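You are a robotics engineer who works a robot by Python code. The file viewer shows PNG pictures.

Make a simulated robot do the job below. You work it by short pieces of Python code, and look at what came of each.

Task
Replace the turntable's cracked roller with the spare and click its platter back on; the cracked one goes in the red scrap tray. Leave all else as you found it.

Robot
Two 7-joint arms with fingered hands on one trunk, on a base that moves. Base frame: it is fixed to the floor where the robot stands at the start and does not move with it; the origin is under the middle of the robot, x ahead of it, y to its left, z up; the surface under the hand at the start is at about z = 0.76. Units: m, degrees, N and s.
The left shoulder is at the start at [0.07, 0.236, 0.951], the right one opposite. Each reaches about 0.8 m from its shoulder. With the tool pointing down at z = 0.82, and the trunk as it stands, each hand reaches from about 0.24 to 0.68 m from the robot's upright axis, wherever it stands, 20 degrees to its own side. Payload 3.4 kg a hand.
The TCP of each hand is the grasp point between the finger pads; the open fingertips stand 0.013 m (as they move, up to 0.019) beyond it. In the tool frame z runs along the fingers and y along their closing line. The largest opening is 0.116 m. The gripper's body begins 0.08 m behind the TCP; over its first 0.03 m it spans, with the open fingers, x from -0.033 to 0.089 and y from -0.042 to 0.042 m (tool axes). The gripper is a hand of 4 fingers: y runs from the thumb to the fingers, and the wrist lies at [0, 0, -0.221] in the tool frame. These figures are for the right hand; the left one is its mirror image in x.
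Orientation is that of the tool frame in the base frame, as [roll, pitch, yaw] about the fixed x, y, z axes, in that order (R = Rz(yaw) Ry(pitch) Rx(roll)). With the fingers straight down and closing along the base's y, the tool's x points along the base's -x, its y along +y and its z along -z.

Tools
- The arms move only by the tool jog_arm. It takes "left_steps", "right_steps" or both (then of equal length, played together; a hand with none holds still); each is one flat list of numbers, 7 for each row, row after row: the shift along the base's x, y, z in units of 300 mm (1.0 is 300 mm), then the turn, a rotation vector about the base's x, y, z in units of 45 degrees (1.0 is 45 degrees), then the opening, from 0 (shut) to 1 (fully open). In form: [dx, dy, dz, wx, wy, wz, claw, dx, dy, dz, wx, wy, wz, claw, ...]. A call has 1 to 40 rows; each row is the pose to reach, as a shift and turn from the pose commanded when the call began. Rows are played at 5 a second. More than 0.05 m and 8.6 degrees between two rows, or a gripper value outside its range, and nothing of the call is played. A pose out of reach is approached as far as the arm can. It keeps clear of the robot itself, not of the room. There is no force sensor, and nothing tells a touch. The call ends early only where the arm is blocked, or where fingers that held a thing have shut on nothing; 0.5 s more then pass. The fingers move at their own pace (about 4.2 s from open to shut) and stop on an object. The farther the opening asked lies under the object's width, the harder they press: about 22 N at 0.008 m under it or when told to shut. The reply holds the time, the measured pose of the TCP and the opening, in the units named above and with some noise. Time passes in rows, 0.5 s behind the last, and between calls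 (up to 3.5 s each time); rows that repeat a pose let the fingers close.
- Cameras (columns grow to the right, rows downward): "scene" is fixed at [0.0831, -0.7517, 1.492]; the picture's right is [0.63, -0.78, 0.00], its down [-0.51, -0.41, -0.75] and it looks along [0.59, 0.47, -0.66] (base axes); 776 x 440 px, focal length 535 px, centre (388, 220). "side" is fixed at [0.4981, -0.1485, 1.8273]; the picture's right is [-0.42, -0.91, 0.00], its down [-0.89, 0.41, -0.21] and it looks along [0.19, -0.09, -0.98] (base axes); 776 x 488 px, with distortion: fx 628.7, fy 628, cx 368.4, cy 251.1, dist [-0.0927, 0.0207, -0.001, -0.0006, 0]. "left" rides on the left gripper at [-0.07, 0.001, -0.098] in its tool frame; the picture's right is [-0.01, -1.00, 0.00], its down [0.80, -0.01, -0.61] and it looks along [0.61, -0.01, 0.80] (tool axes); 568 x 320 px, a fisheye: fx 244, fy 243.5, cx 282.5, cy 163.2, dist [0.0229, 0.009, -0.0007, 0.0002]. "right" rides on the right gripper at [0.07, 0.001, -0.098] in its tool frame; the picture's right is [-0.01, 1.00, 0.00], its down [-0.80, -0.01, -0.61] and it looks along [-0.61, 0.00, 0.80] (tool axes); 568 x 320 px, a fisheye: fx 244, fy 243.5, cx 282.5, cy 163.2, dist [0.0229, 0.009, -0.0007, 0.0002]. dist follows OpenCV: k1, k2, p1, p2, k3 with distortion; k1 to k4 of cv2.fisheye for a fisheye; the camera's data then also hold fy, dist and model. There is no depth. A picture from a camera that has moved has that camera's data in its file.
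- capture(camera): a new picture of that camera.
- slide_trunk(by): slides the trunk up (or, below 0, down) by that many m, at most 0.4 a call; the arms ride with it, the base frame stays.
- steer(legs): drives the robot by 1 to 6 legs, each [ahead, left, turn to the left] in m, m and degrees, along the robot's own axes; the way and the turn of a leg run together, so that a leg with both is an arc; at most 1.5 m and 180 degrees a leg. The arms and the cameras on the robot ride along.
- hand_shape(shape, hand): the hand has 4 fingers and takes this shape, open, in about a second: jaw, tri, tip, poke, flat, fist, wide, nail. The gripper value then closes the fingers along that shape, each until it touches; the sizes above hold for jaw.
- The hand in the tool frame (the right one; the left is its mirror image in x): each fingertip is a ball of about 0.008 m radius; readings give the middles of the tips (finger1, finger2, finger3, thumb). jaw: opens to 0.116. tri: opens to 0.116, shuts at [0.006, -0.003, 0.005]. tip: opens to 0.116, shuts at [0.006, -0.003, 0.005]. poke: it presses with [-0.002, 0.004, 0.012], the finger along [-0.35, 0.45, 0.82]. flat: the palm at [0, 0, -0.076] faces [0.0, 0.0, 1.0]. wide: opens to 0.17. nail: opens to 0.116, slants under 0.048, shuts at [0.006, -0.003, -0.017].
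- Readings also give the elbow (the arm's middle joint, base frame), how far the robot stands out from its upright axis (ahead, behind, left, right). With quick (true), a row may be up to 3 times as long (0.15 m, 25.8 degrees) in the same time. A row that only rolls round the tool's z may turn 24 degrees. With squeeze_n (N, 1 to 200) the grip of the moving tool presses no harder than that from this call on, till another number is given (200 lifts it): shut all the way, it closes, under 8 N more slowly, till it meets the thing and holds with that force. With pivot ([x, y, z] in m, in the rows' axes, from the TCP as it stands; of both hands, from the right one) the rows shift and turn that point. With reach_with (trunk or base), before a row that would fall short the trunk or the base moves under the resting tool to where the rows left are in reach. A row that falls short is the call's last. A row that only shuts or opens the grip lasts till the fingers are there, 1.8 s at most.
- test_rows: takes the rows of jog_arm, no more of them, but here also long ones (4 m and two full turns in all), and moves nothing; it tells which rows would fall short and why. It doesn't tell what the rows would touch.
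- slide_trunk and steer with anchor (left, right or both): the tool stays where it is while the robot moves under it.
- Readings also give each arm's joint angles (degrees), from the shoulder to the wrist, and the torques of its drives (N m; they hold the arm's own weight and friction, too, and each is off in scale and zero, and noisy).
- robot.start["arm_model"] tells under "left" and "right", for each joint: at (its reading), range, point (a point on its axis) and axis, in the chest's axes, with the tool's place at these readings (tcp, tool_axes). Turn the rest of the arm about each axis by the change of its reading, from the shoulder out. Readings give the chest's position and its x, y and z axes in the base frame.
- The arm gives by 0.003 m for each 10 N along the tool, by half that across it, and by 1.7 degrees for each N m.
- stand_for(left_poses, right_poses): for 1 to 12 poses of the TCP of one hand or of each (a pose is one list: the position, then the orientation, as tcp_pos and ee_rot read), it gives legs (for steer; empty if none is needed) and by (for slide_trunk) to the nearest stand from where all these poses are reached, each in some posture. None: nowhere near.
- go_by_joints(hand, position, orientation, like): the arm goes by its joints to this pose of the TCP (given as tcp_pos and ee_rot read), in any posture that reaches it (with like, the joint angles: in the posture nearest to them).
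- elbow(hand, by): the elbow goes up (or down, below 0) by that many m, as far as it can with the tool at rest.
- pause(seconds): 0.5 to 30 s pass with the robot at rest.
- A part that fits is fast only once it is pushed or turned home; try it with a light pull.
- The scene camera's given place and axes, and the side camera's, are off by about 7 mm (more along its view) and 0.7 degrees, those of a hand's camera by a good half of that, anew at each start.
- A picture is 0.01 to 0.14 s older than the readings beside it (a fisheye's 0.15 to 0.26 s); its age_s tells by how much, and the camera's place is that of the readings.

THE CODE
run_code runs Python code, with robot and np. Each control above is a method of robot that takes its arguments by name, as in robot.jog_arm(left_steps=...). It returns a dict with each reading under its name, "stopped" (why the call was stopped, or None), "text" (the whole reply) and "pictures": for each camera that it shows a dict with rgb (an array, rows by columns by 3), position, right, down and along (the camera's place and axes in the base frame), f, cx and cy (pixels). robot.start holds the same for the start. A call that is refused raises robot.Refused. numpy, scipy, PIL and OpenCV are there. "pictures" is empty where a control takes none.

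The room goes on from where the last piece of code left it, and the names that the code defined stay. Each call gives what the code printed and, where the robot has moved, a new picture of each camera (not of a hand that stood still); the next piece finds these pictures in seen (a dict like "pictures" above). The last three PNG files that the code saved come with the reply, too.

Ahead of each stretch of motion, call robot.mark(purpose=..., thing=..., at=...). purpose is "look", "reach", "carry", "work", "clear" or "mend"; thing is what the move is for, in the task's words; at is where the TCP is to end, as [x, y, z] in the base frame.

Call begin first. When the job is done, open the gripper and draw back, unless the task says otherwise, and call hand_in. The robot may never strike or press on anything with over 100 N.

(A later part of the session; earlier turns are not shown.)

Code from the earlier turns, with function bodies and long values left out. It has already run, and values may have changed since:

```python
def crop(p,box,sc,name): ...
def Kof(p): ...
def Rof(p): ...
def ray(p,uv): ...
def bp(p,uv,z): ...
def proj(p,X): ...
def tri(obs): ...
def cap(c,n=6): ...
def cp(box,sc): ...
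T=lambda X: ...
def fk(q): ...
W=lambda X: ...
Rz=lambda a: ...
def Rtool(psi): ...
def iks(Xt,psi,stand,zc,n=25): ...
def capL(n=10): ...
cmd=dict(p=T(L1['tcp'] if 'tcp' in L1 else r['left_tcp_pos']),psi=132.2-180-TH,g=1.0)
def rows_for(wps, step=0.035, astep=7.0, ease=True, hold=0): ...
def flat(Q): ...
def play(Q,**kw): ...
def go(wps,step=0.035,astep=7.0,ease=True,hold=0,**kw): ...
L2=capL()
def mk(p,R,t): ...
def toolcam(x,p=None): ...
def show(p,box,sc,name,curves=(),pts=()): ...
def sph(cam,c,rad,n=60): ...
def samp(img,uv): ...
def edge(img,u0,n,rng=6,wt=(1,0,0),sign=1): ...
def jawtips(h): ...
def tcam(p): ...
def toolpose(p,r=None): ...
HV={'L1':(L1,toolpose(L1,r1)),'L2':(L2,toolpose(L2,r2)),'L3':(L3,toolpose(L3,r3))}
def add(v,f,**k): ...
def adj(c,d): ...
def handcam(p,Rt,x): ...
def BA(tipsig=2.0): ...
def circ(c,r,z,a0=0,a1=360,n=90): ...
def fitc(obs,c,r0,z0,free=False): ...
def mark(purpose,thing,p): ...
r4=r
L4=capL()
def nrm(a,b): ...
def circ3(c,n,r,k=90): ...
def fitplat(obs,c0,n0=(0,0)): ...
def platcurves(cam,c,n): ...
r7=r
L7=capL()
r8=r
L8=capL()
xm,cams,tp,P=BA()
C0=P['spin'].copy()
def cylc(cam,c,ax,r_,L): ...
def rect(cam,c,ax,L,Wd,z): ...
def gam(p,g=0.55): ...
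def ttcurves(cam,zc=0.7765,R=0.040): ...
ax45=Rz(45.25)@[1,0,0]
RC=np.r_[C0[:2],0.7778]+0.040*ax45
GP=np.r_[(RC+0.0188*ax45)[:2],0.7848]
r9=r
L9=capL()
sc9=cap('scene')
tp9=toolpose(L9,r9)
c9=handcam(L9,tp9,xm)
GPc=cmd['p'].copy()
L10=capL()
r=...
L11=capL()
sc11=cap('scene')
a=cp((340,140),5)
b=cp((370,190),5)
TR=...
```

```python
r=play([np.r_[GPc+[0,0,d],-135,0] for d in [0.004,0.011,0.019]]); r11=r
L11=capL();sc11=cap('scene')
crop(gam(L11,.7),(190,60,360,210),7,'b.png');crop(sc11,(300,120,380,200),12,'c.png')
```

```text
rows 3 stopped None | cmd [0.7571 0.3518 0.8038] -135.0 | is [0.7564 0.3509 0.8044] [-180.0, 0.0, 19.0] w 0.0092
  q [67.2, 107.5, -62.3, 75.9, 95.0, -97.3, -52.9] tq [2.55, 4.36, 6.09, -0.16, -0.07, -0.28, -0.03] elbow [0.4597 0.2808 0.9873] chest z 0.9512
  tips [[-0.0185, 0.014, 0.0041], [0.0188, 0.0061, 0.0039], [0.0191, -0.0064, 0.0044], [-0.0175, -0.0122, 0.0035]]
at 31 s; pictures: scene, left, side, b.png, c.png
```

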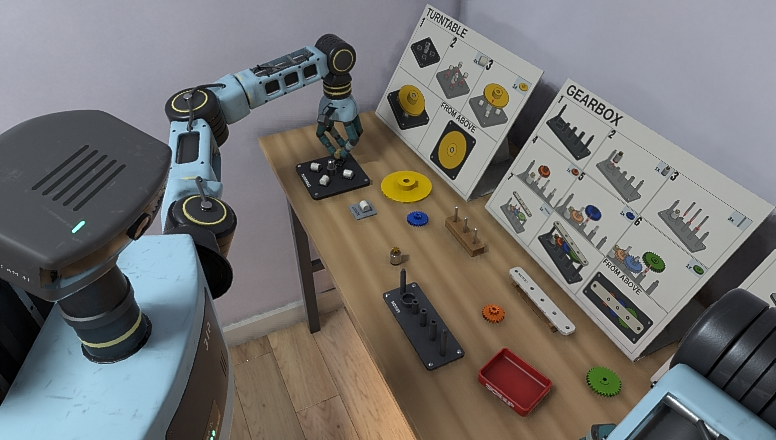

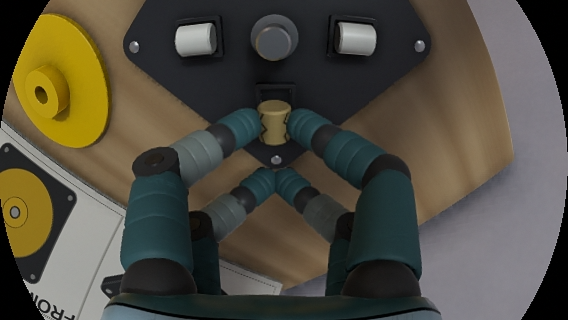

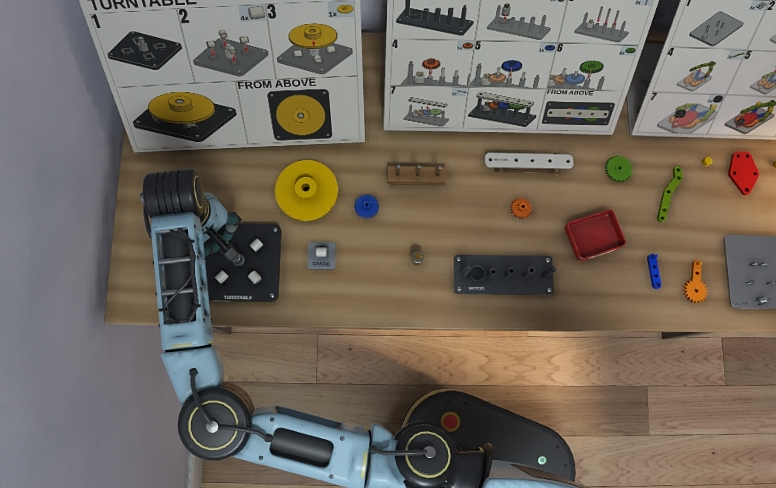

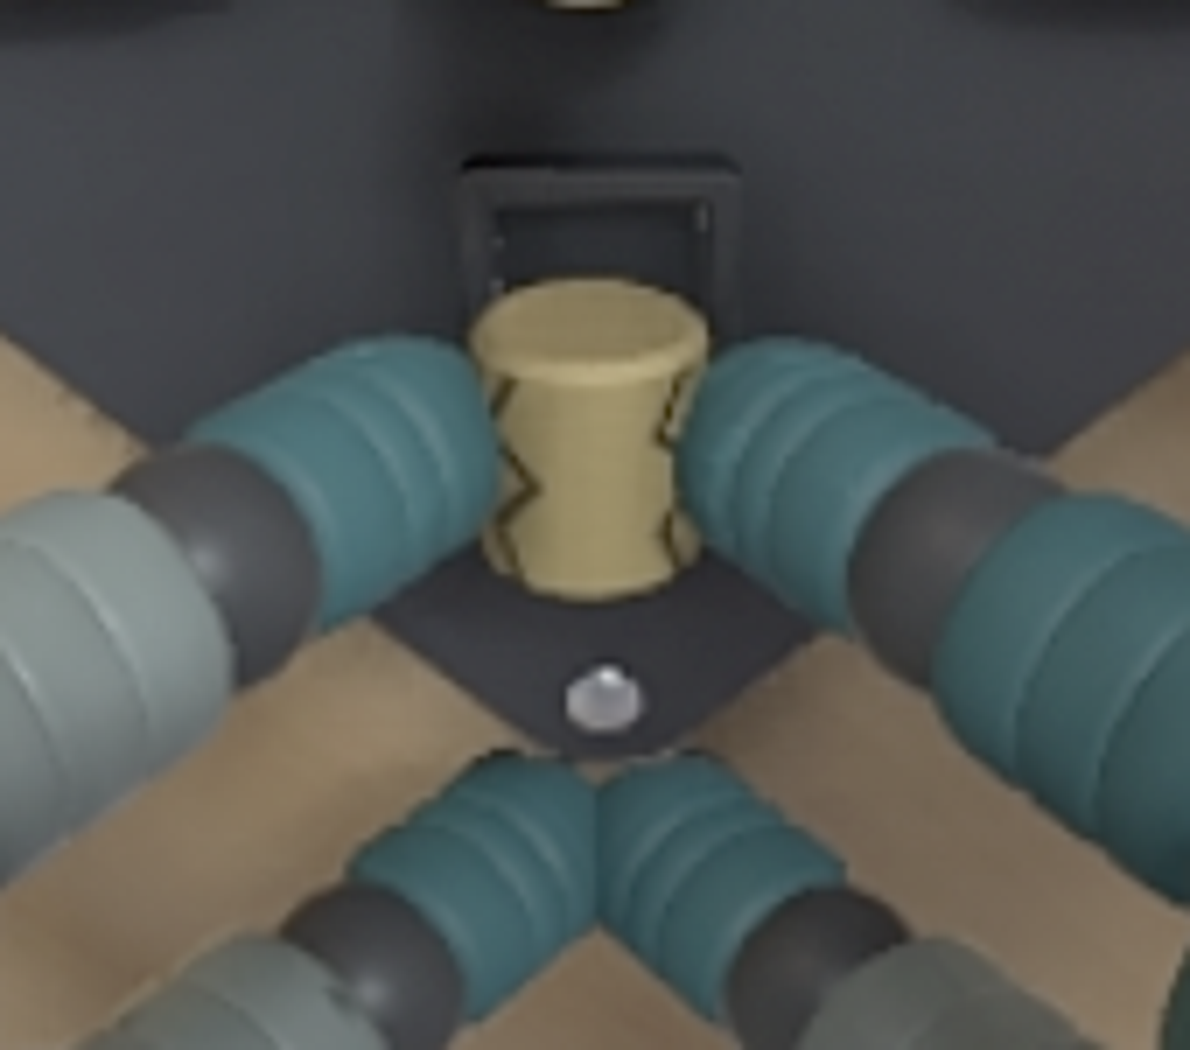

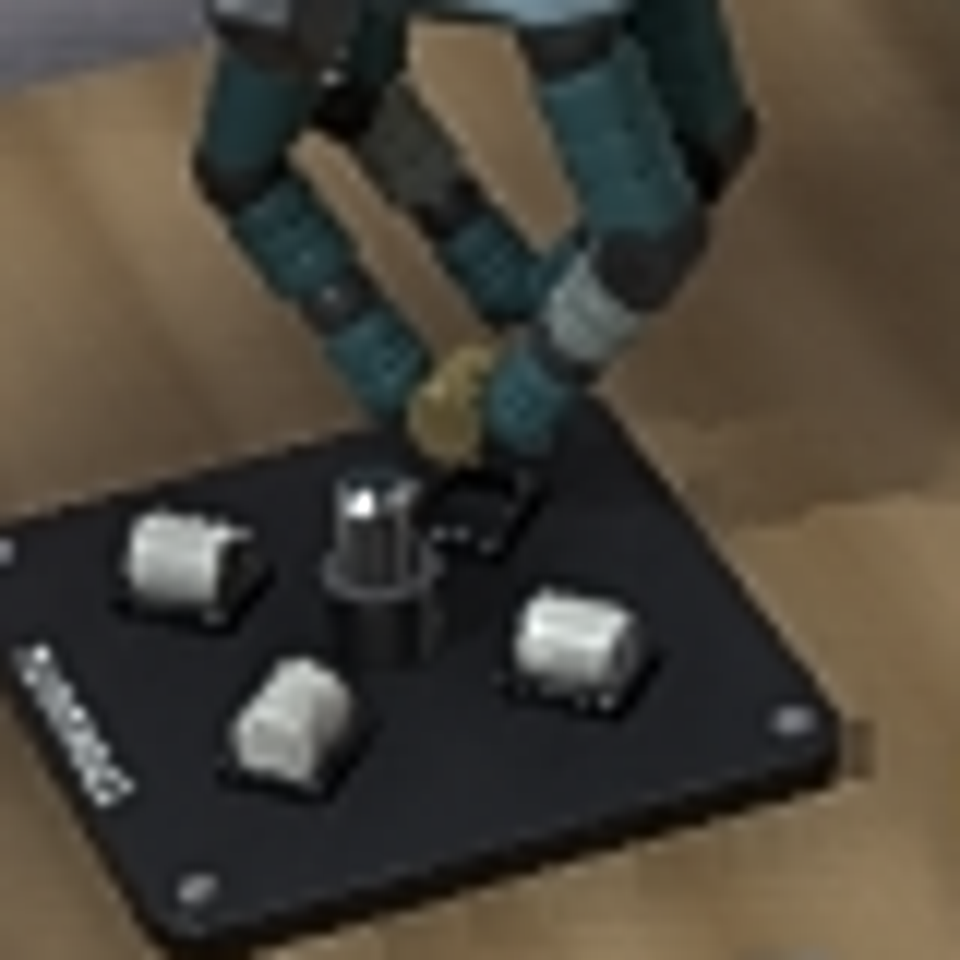

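```python
TY=np.array([0.7744,-0.3066,0.778])
mark('carry','cracked roller',TY)
Q=rows_for([((0.764,0.328,0.843),-131,0),((0.772,0.22,0.862),-120,0),((0.776,-0.20,0.862),-80,0),((0.7748,-0.289,0.84),-73,0),((0.7744,-0.3066,0.802),-72,0)],step=0.04)
t=robot.test_rows(left_steps=flat(Q))['text'];print(t)
if t.startswith('every row'):
    r=play(Q);r12=r
    L12=capL();sc12=cap('scene');tp12=toolpose(L12,r12);c12=handcam(L12,tp12,xm);print(tp12[1])
    show(gam(L12,.8),(130,10,430,230),4.5,'a.png',[proj(c12,np.vstack([TR,TR[:1]]))]+[proj(c12,circ(tp12[1]+tp12[0]@t_,0.0095,0.777)) for t_ in jawtips(0.018)])
```

```text
every row is in reach
left fingertips at the last pose, as now bent (base frame): [[0.572, -0.636, 0.799], [0.569, -0.597, 0.799], [0.557, -0.595, 0.799], [0.545, -0.631, 0.799]]
rows 23 stopped None | cmd [ 0.7744 -0.3066  0.802 ] -72.0 | is [ 0.7741 -0.3063  0.804 ] [-179.9, 0.0, 81.9] w 0.0091
  q [96.9, 20.9, -86.3, 75.5, 94.7, -97.3, 94.9] tq [14.27, 0.05, 5.93, 0.44, 0.01, -0.11, -0.08] elbow [ 0.675  -0.019   0.9827] chest z 0.9512
  tips [[-0.0191, 0.0127, 0.0042], [0.0188, 0.0061, 0.0039], [0.0191, -0.0064, 0.0044], [-0.0175, -0.0122, 0.0035]]
[ 0.7744 -0.3068  0.8033]
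at 37 s; pictures: scene, left, side, a.png
```

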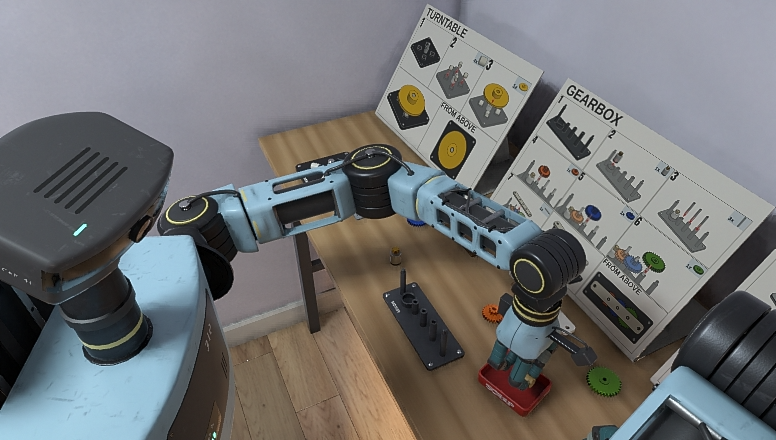

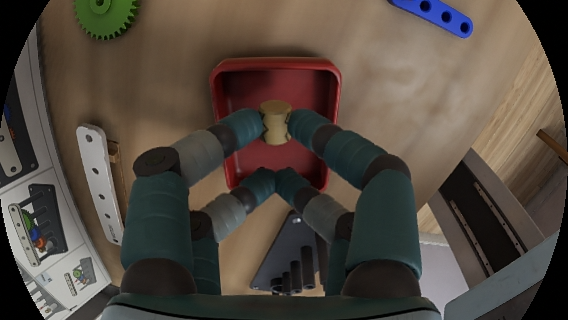

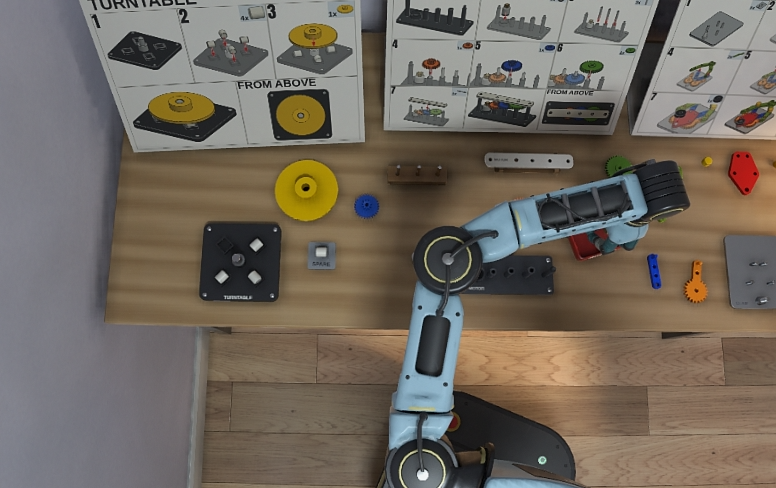

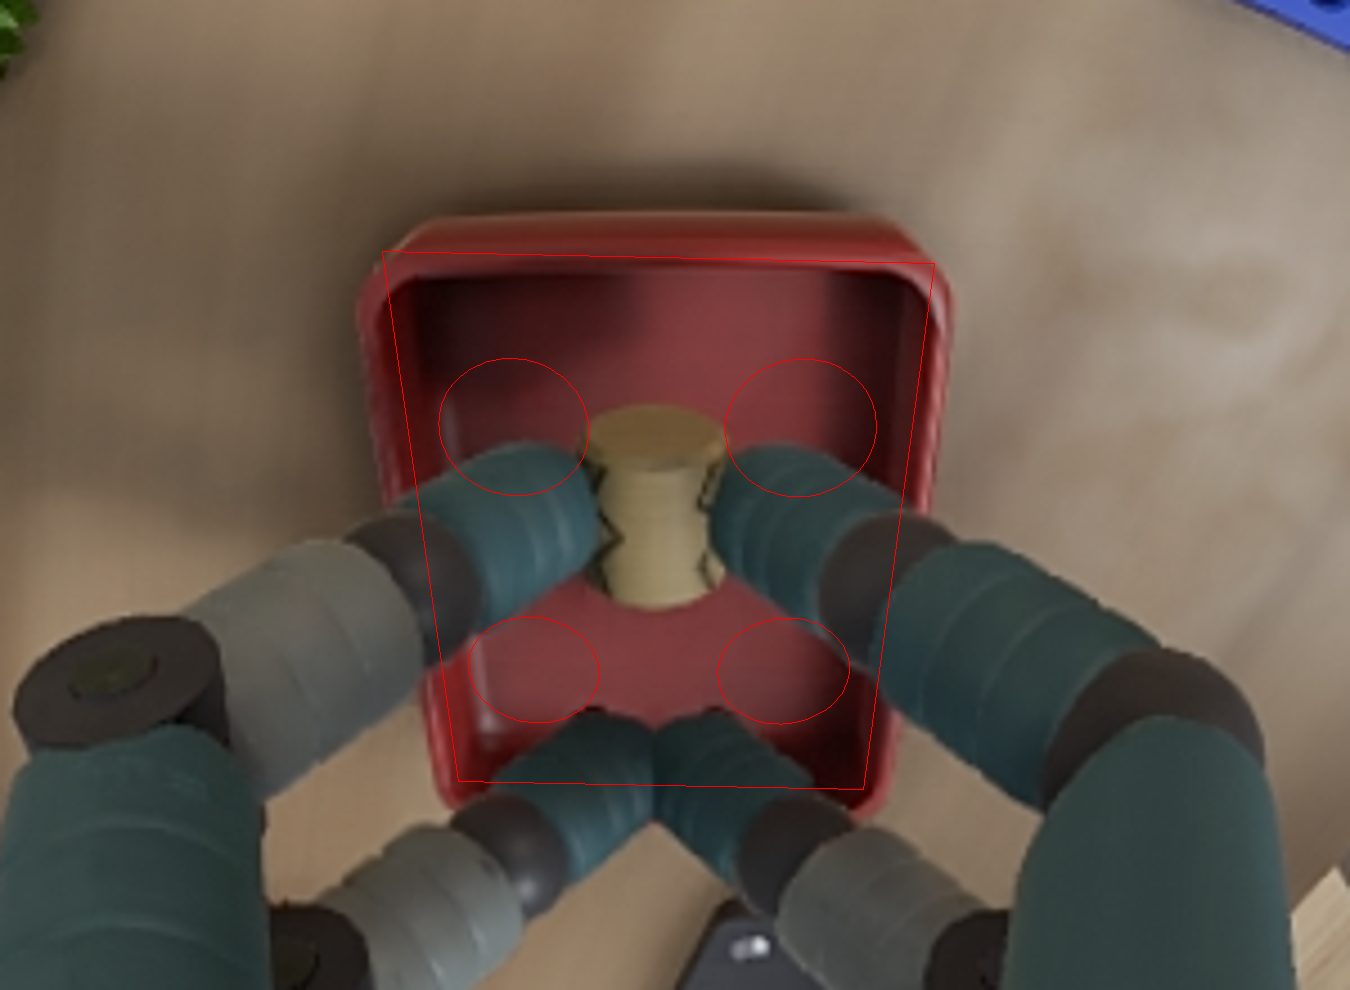

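```python
SP,e=tri([(cams['L2'],cp((235,55),10)(445,482)),(cams['sd'],cp((190,210),8)(1050,337)),(cams['sc'],cp((320,130),10)(445,757))]);print(SP,e)
r=play([np.r_[TY[:2],z,-72,0] for z in [0.793,0.785,0.780,0.7775]])
mark('clear','cracked roller',(TY[0],TY[1],0.81))
r=play([np.r_[TY[:2],z,-72,0.18] for z in [0.7775,0.784,0.797,0.812]])
L13=capL(4)
HS=np.r_[SP[0],SP[1]+0.0185,0.805]
mark('reach','spare roller',np.r_[HS[:2],0.777])
r=go([((0.773,-0.28,0.848),-73,0.2),((0.77,-0.18,0.862),-77,0.235),((0.76,0.05,0.858),-86,0.235),((HS[0]+0.003,HS[1]-0.018,0.835),-90,0.235),(HS,-90,0.235)],step=0.04);r14=r
L14=capL();sc14=cap('scene');sd14=cap('side');tp14=toolpose(L14,r14);c14=handcam(L14,tp14,xm);print(tp14[1])
def spc(cam,c,a=90): ax=Rz(a)@[1,0,0];return cylc(cam,c,ax,0.0083,0.0185)+[rect(cam,c,ax,0.0245,0.0225,c[2]-0.0045)]
show(L14,(200,40,350,180),8,'a.png',spc(c14,SP));show(L2,(235,55,335,145),10,'b.png',spc(cams['L2'],SP));crop(sd14,(540,180,660,290),8,'c.png')
```

```text
[0.735  0.1706 0.7714] [array([-0.4, -0. ]), array([ 0.2, -0. ]), array([-0.1, -0. ])]
rows 4 stopped None | cmd [ 0.7744 -0.3066  0.7775] -72.0 | is [ 0.7734 -0.3065  0.7781] [-179.9, 0.0, 81.9] w 0.0091
  q [95.2, 21.4, -88.5, 76.6, 93.9, -94.2, 95.2] tq [14.13, -0.97, 5.93, -0.07, -0.02, -0.08, -0.06] elbow [ 0.6778 -0.0149  0.9771] chest z 0.9523
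  tips [[-0.0191, 0.0127, 0.0042], [0.0188, 0.0061, 0.0039], [0.0191, -0.0064, 0.0044], [-0.0175, -0.0122, 0.0035]]
rows 4 stopped None | cmd [ 0.7744 -0.3066  0.812 ] -72.0 | is [ 0.775  -0.3062  0.8132] [-179.9, 0.0, 81.9] w 0.0222
  q [97.9, 20.6, -86.3, 74.9, 95.4, -97.9, 94.7] tq [15.27, -0.94, 6.07, -0.4, 0.05, -0.22, -0.07] elbow [ 0.6746 -0.018   0.9876] chest z 0.9523
  tips [[-0.0195, 0.0196, 0.0038], [0.0195, 0.0177, 0.0037], [0.0186, -0.0174, 0.0042], [-0.0173, -0.0184, 0.0035]]
rows 17 stopped None | cmd [0.735  0.1891 0.805 ] -90.0 | is [0.7346 0.1885 0.8042] [-179.8, -0.1, 64.1] w 0.0279
  q [100.5, 107.1, -84.4, 109.9, 92.3, -105.9, 25.0] tq [3.07, -2.99, 6.02, 0.52, 0.03, -0.19, 0.0] elbow [0.4542 0.2872 0.9442] chest z 0.949
  tips [[-0.0189, 0.0209, 0.004], [0.0189, 0.0221, 0.0042], [0.0187, -0.0206, 0.0036], [-0.0179, -0.0207, 0.0046]]
[0.7348 0.1888 0.8043]
at 45 s; pictures: scene, left, side, a.png, b.png, c.png
```

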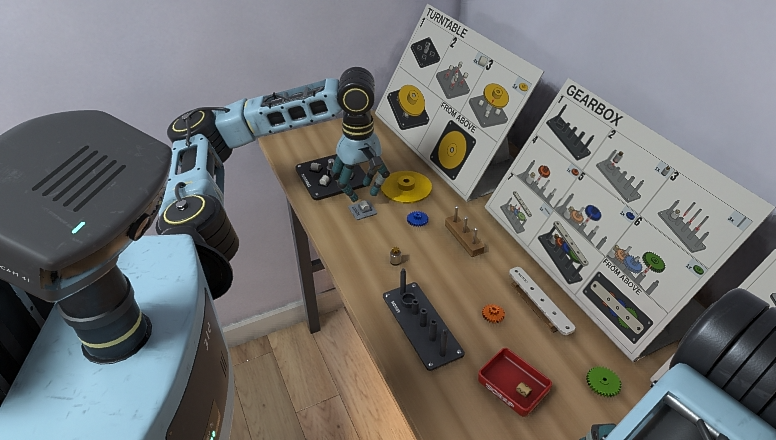

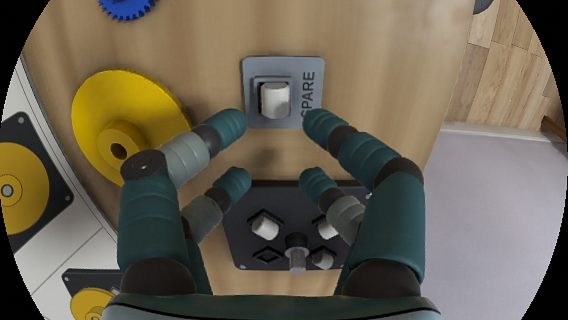

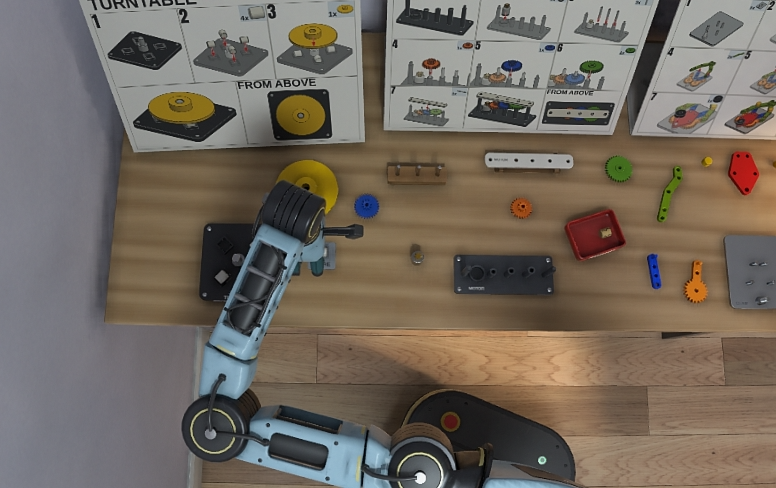

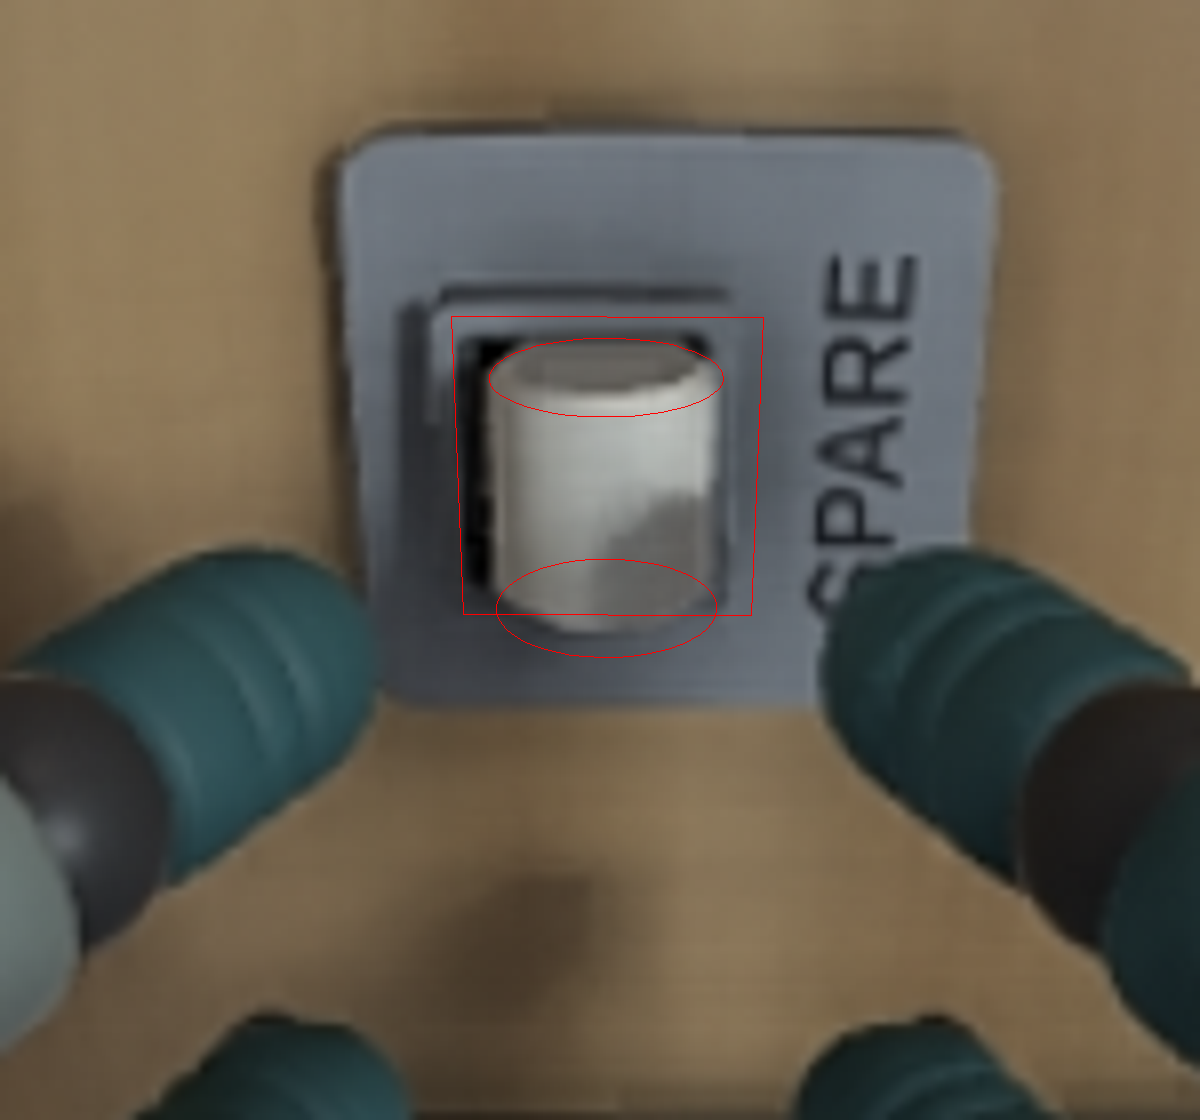

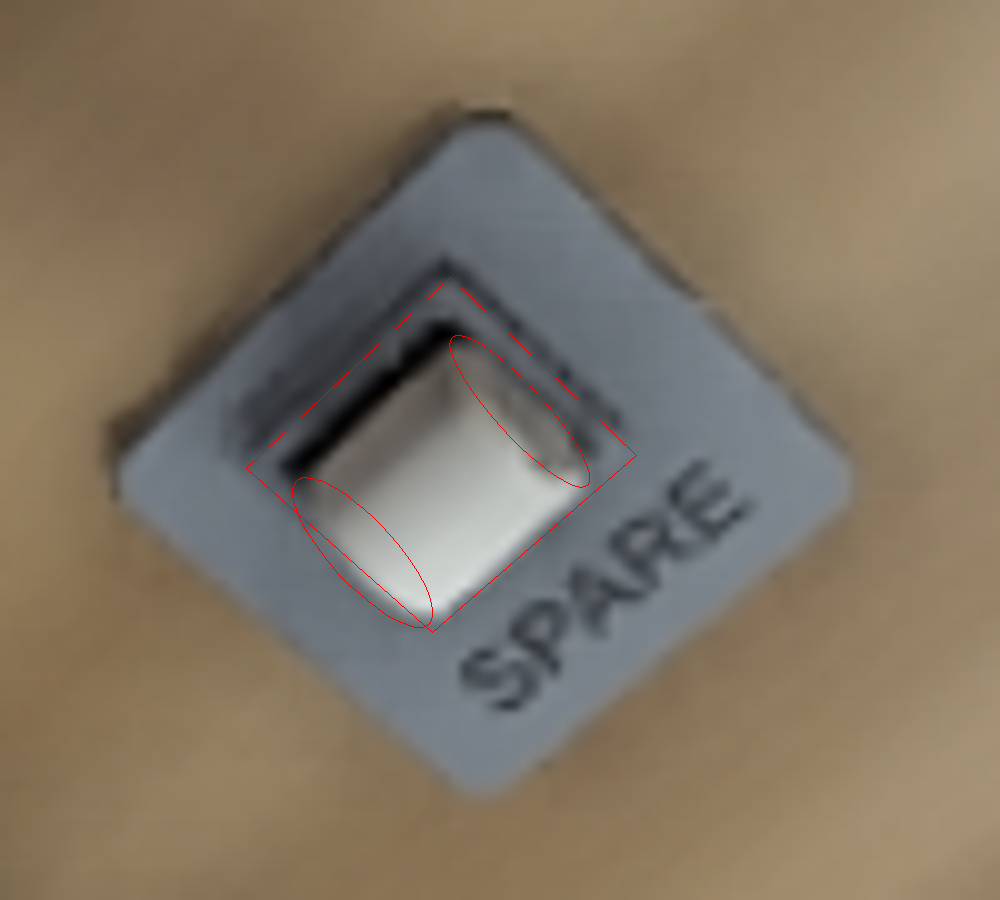

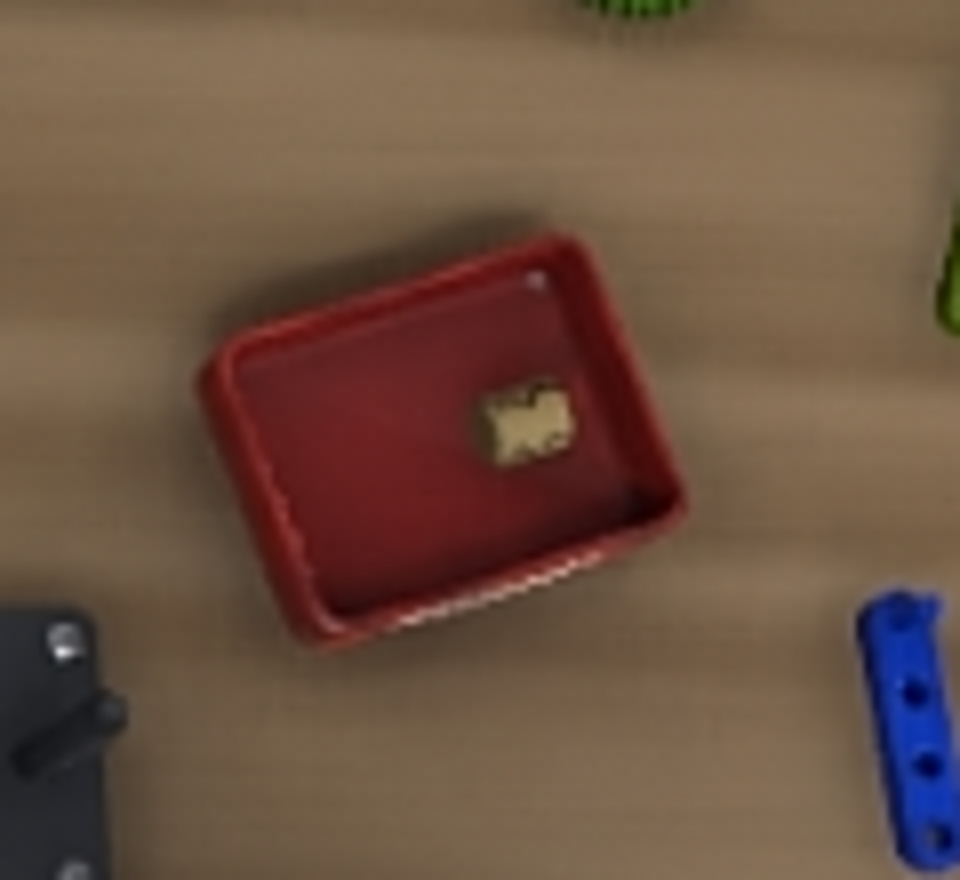

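```python
GS=np.array([0.7353,0.1887,0.7778])
mark('reach','spare roller',GS)
r=go([(GS,-90,0.235)],step=0.009);r15=r
L15=capL();print(toolpose(L15,r15)[1])
r=play([np.r_[GS,-90,0]],squeeze_n=8);r16=r
L16=capL();sc16=cap('scene')
crop(gam(L15,.9),(190,60,360,210),7,'a.png');crop(gam(L16,.9),(190,60,360,210),7,'b.png');crop(sc16,(325,160,405,240),12,'c.png')
```

```text
rows 4 stopped None | cmd [0.7353 0.1887 0.7778] -90.0 | is [0.7338 0.1891 0.7784] [-179.7, -0.1, 64.1] w 0.0279
  q [98.3, 108.5, -87.3, 111.2, 91.2, -101.1, 24.7] tq [2.65, -1.75, 5.93, 0.75, 0.0, -0.1, -0.06] elbow [0.4498 0.2887 0.9465] chest z 0.949
  tips [[-0.0189, 0.0209, 0.004], [0.0189, 0.0221, 0.0042], [0.0187, -0.0206, 0.0036], [-0.0179, -0.0207, 0.0046]]
[0.7344 0.189  0.7784]
rows 1 stopped None | cmd [0.7353 0.1887 0.7778] -90.0 | is [0.7334 0.1896 0.7796] [-179.8, -0.2, 64.2] w 0.0083
  q [98.3, 108.5, -87.2, 111.1, 91.3, -101.1, 24.7] tq [2.99, -1.85, 5.47, 0.45, 0.08, -0.32, -0.04] elbow [0.4493 0.2837 0.9447] chest z 0.949
  tips [[-0.0194, 0.015, 0.0037], [0.0186, 0.0064, 0.0031], [0.0188, -0.0059, 0.0029], [-0.0175, -0.0113, 0.0044]]
at 49 s; pictures: scene, left, side, a.png, b.png, c.png
```

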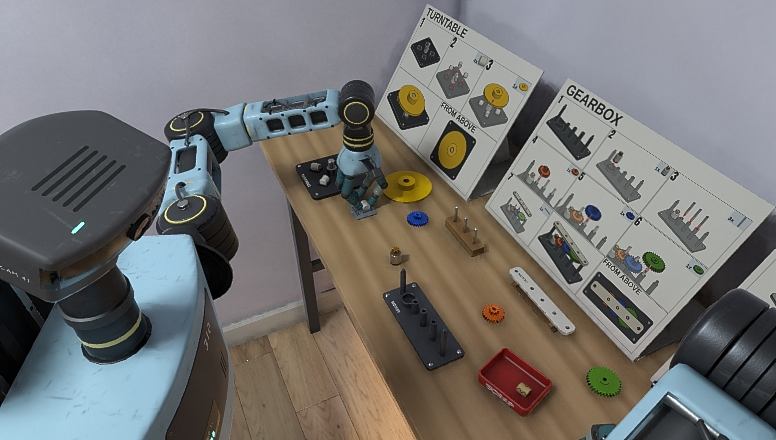

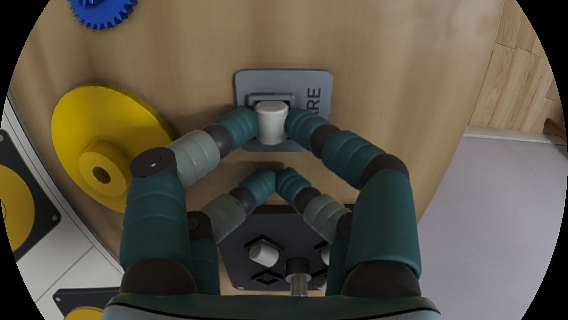

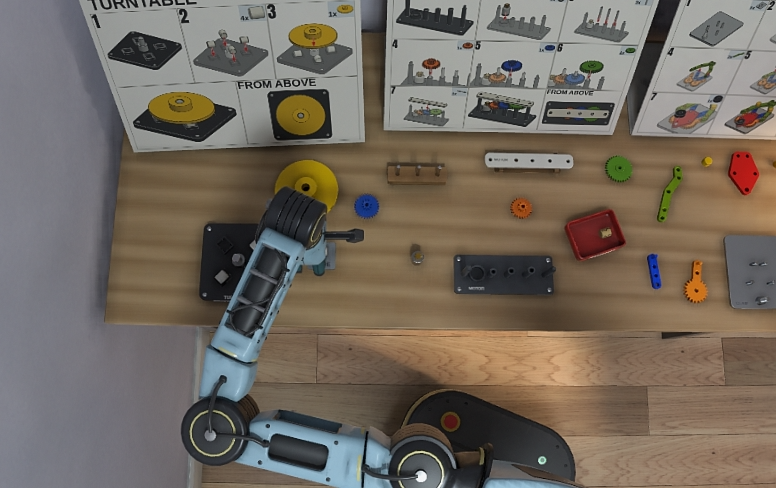

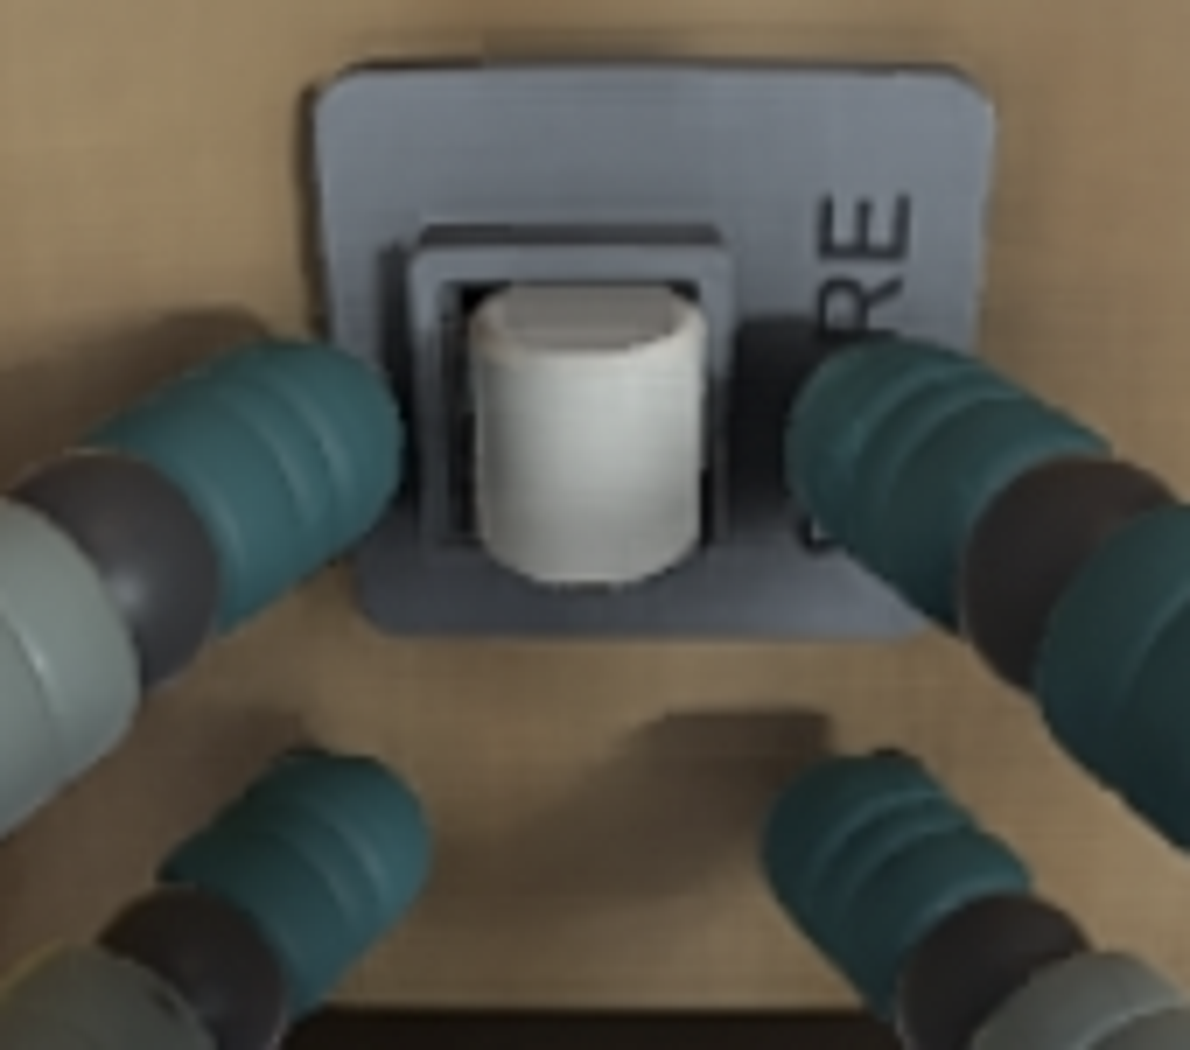

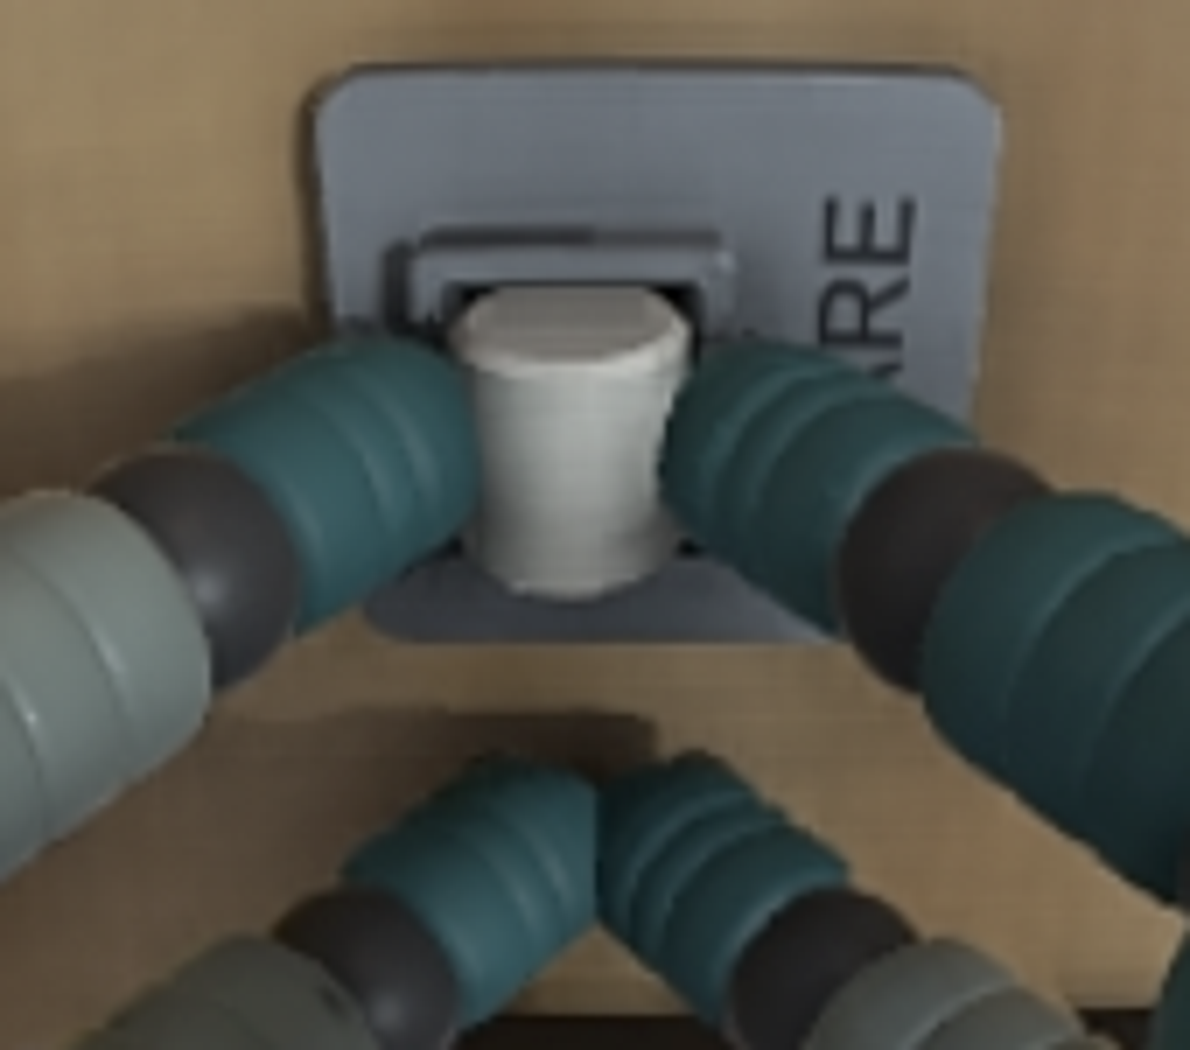

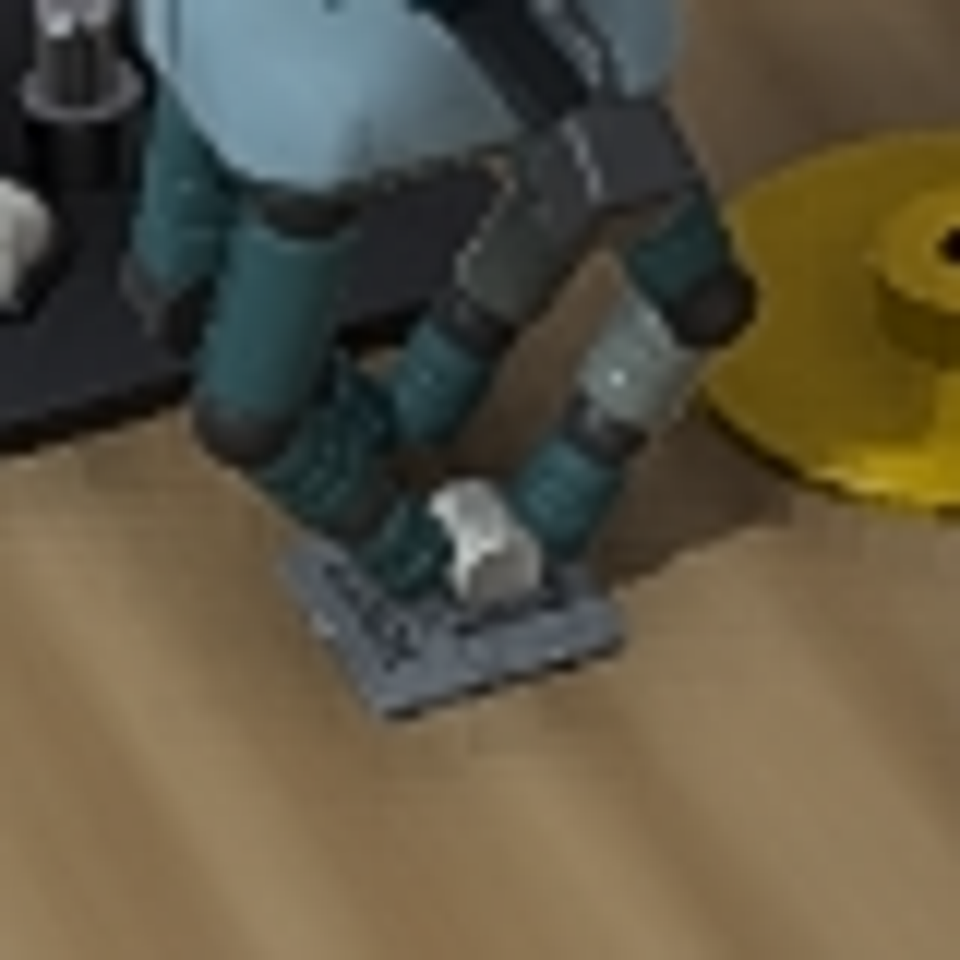

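```python
PL=GPc+np.array([-0.0008,0.0008,0])
mark('carry','spare roller',PL)
r=go([(GS+[0,0,0.018],-90,0),((0.739,0.215,0.834),-100,0),((0.748,0.29,0.846),-122,0),((PL[0]-0.001,PL[1]-0.007,0.832),-134,0),(PL+[0,0,0.012],-135,0)],step=0.018);r17=r
L17=capL();sc17=cap('scene')
crop(gam(L17,.7),(190,60,360,210),7,'a.png');crop(gam(L17,.7),(100,0,450,200),4.4,'b.png');crop(sc17,(300,120,380,200),12,'c.png')
```

```text
rows 17 stopped None | cmd [0.7563 0.3526 0.7968] -135.0 | is [0.7556 0.3536 0.7972] [-179.9, 0.1, 19.1] w 0.0094
  q [89.0, 105.3, -76.7, 75.8, 87.1, -102.1, -52.8] tq [2.26, -0.01, 5.65, 1.22, 0.06, -0.17, -0.02] elbow [0.4617 0.2821 0.9601] chest z 0.949
  tips [[-0.0194, 0.015, 0.0037], [0.0186, 0.0064, 0.0031], [0.0186, -0.005, 0.0029], [-0.0175, -0.0125, 0.0035]]
at 52 s; pictures: scene, left, side, a.png, b.png, c.png
```

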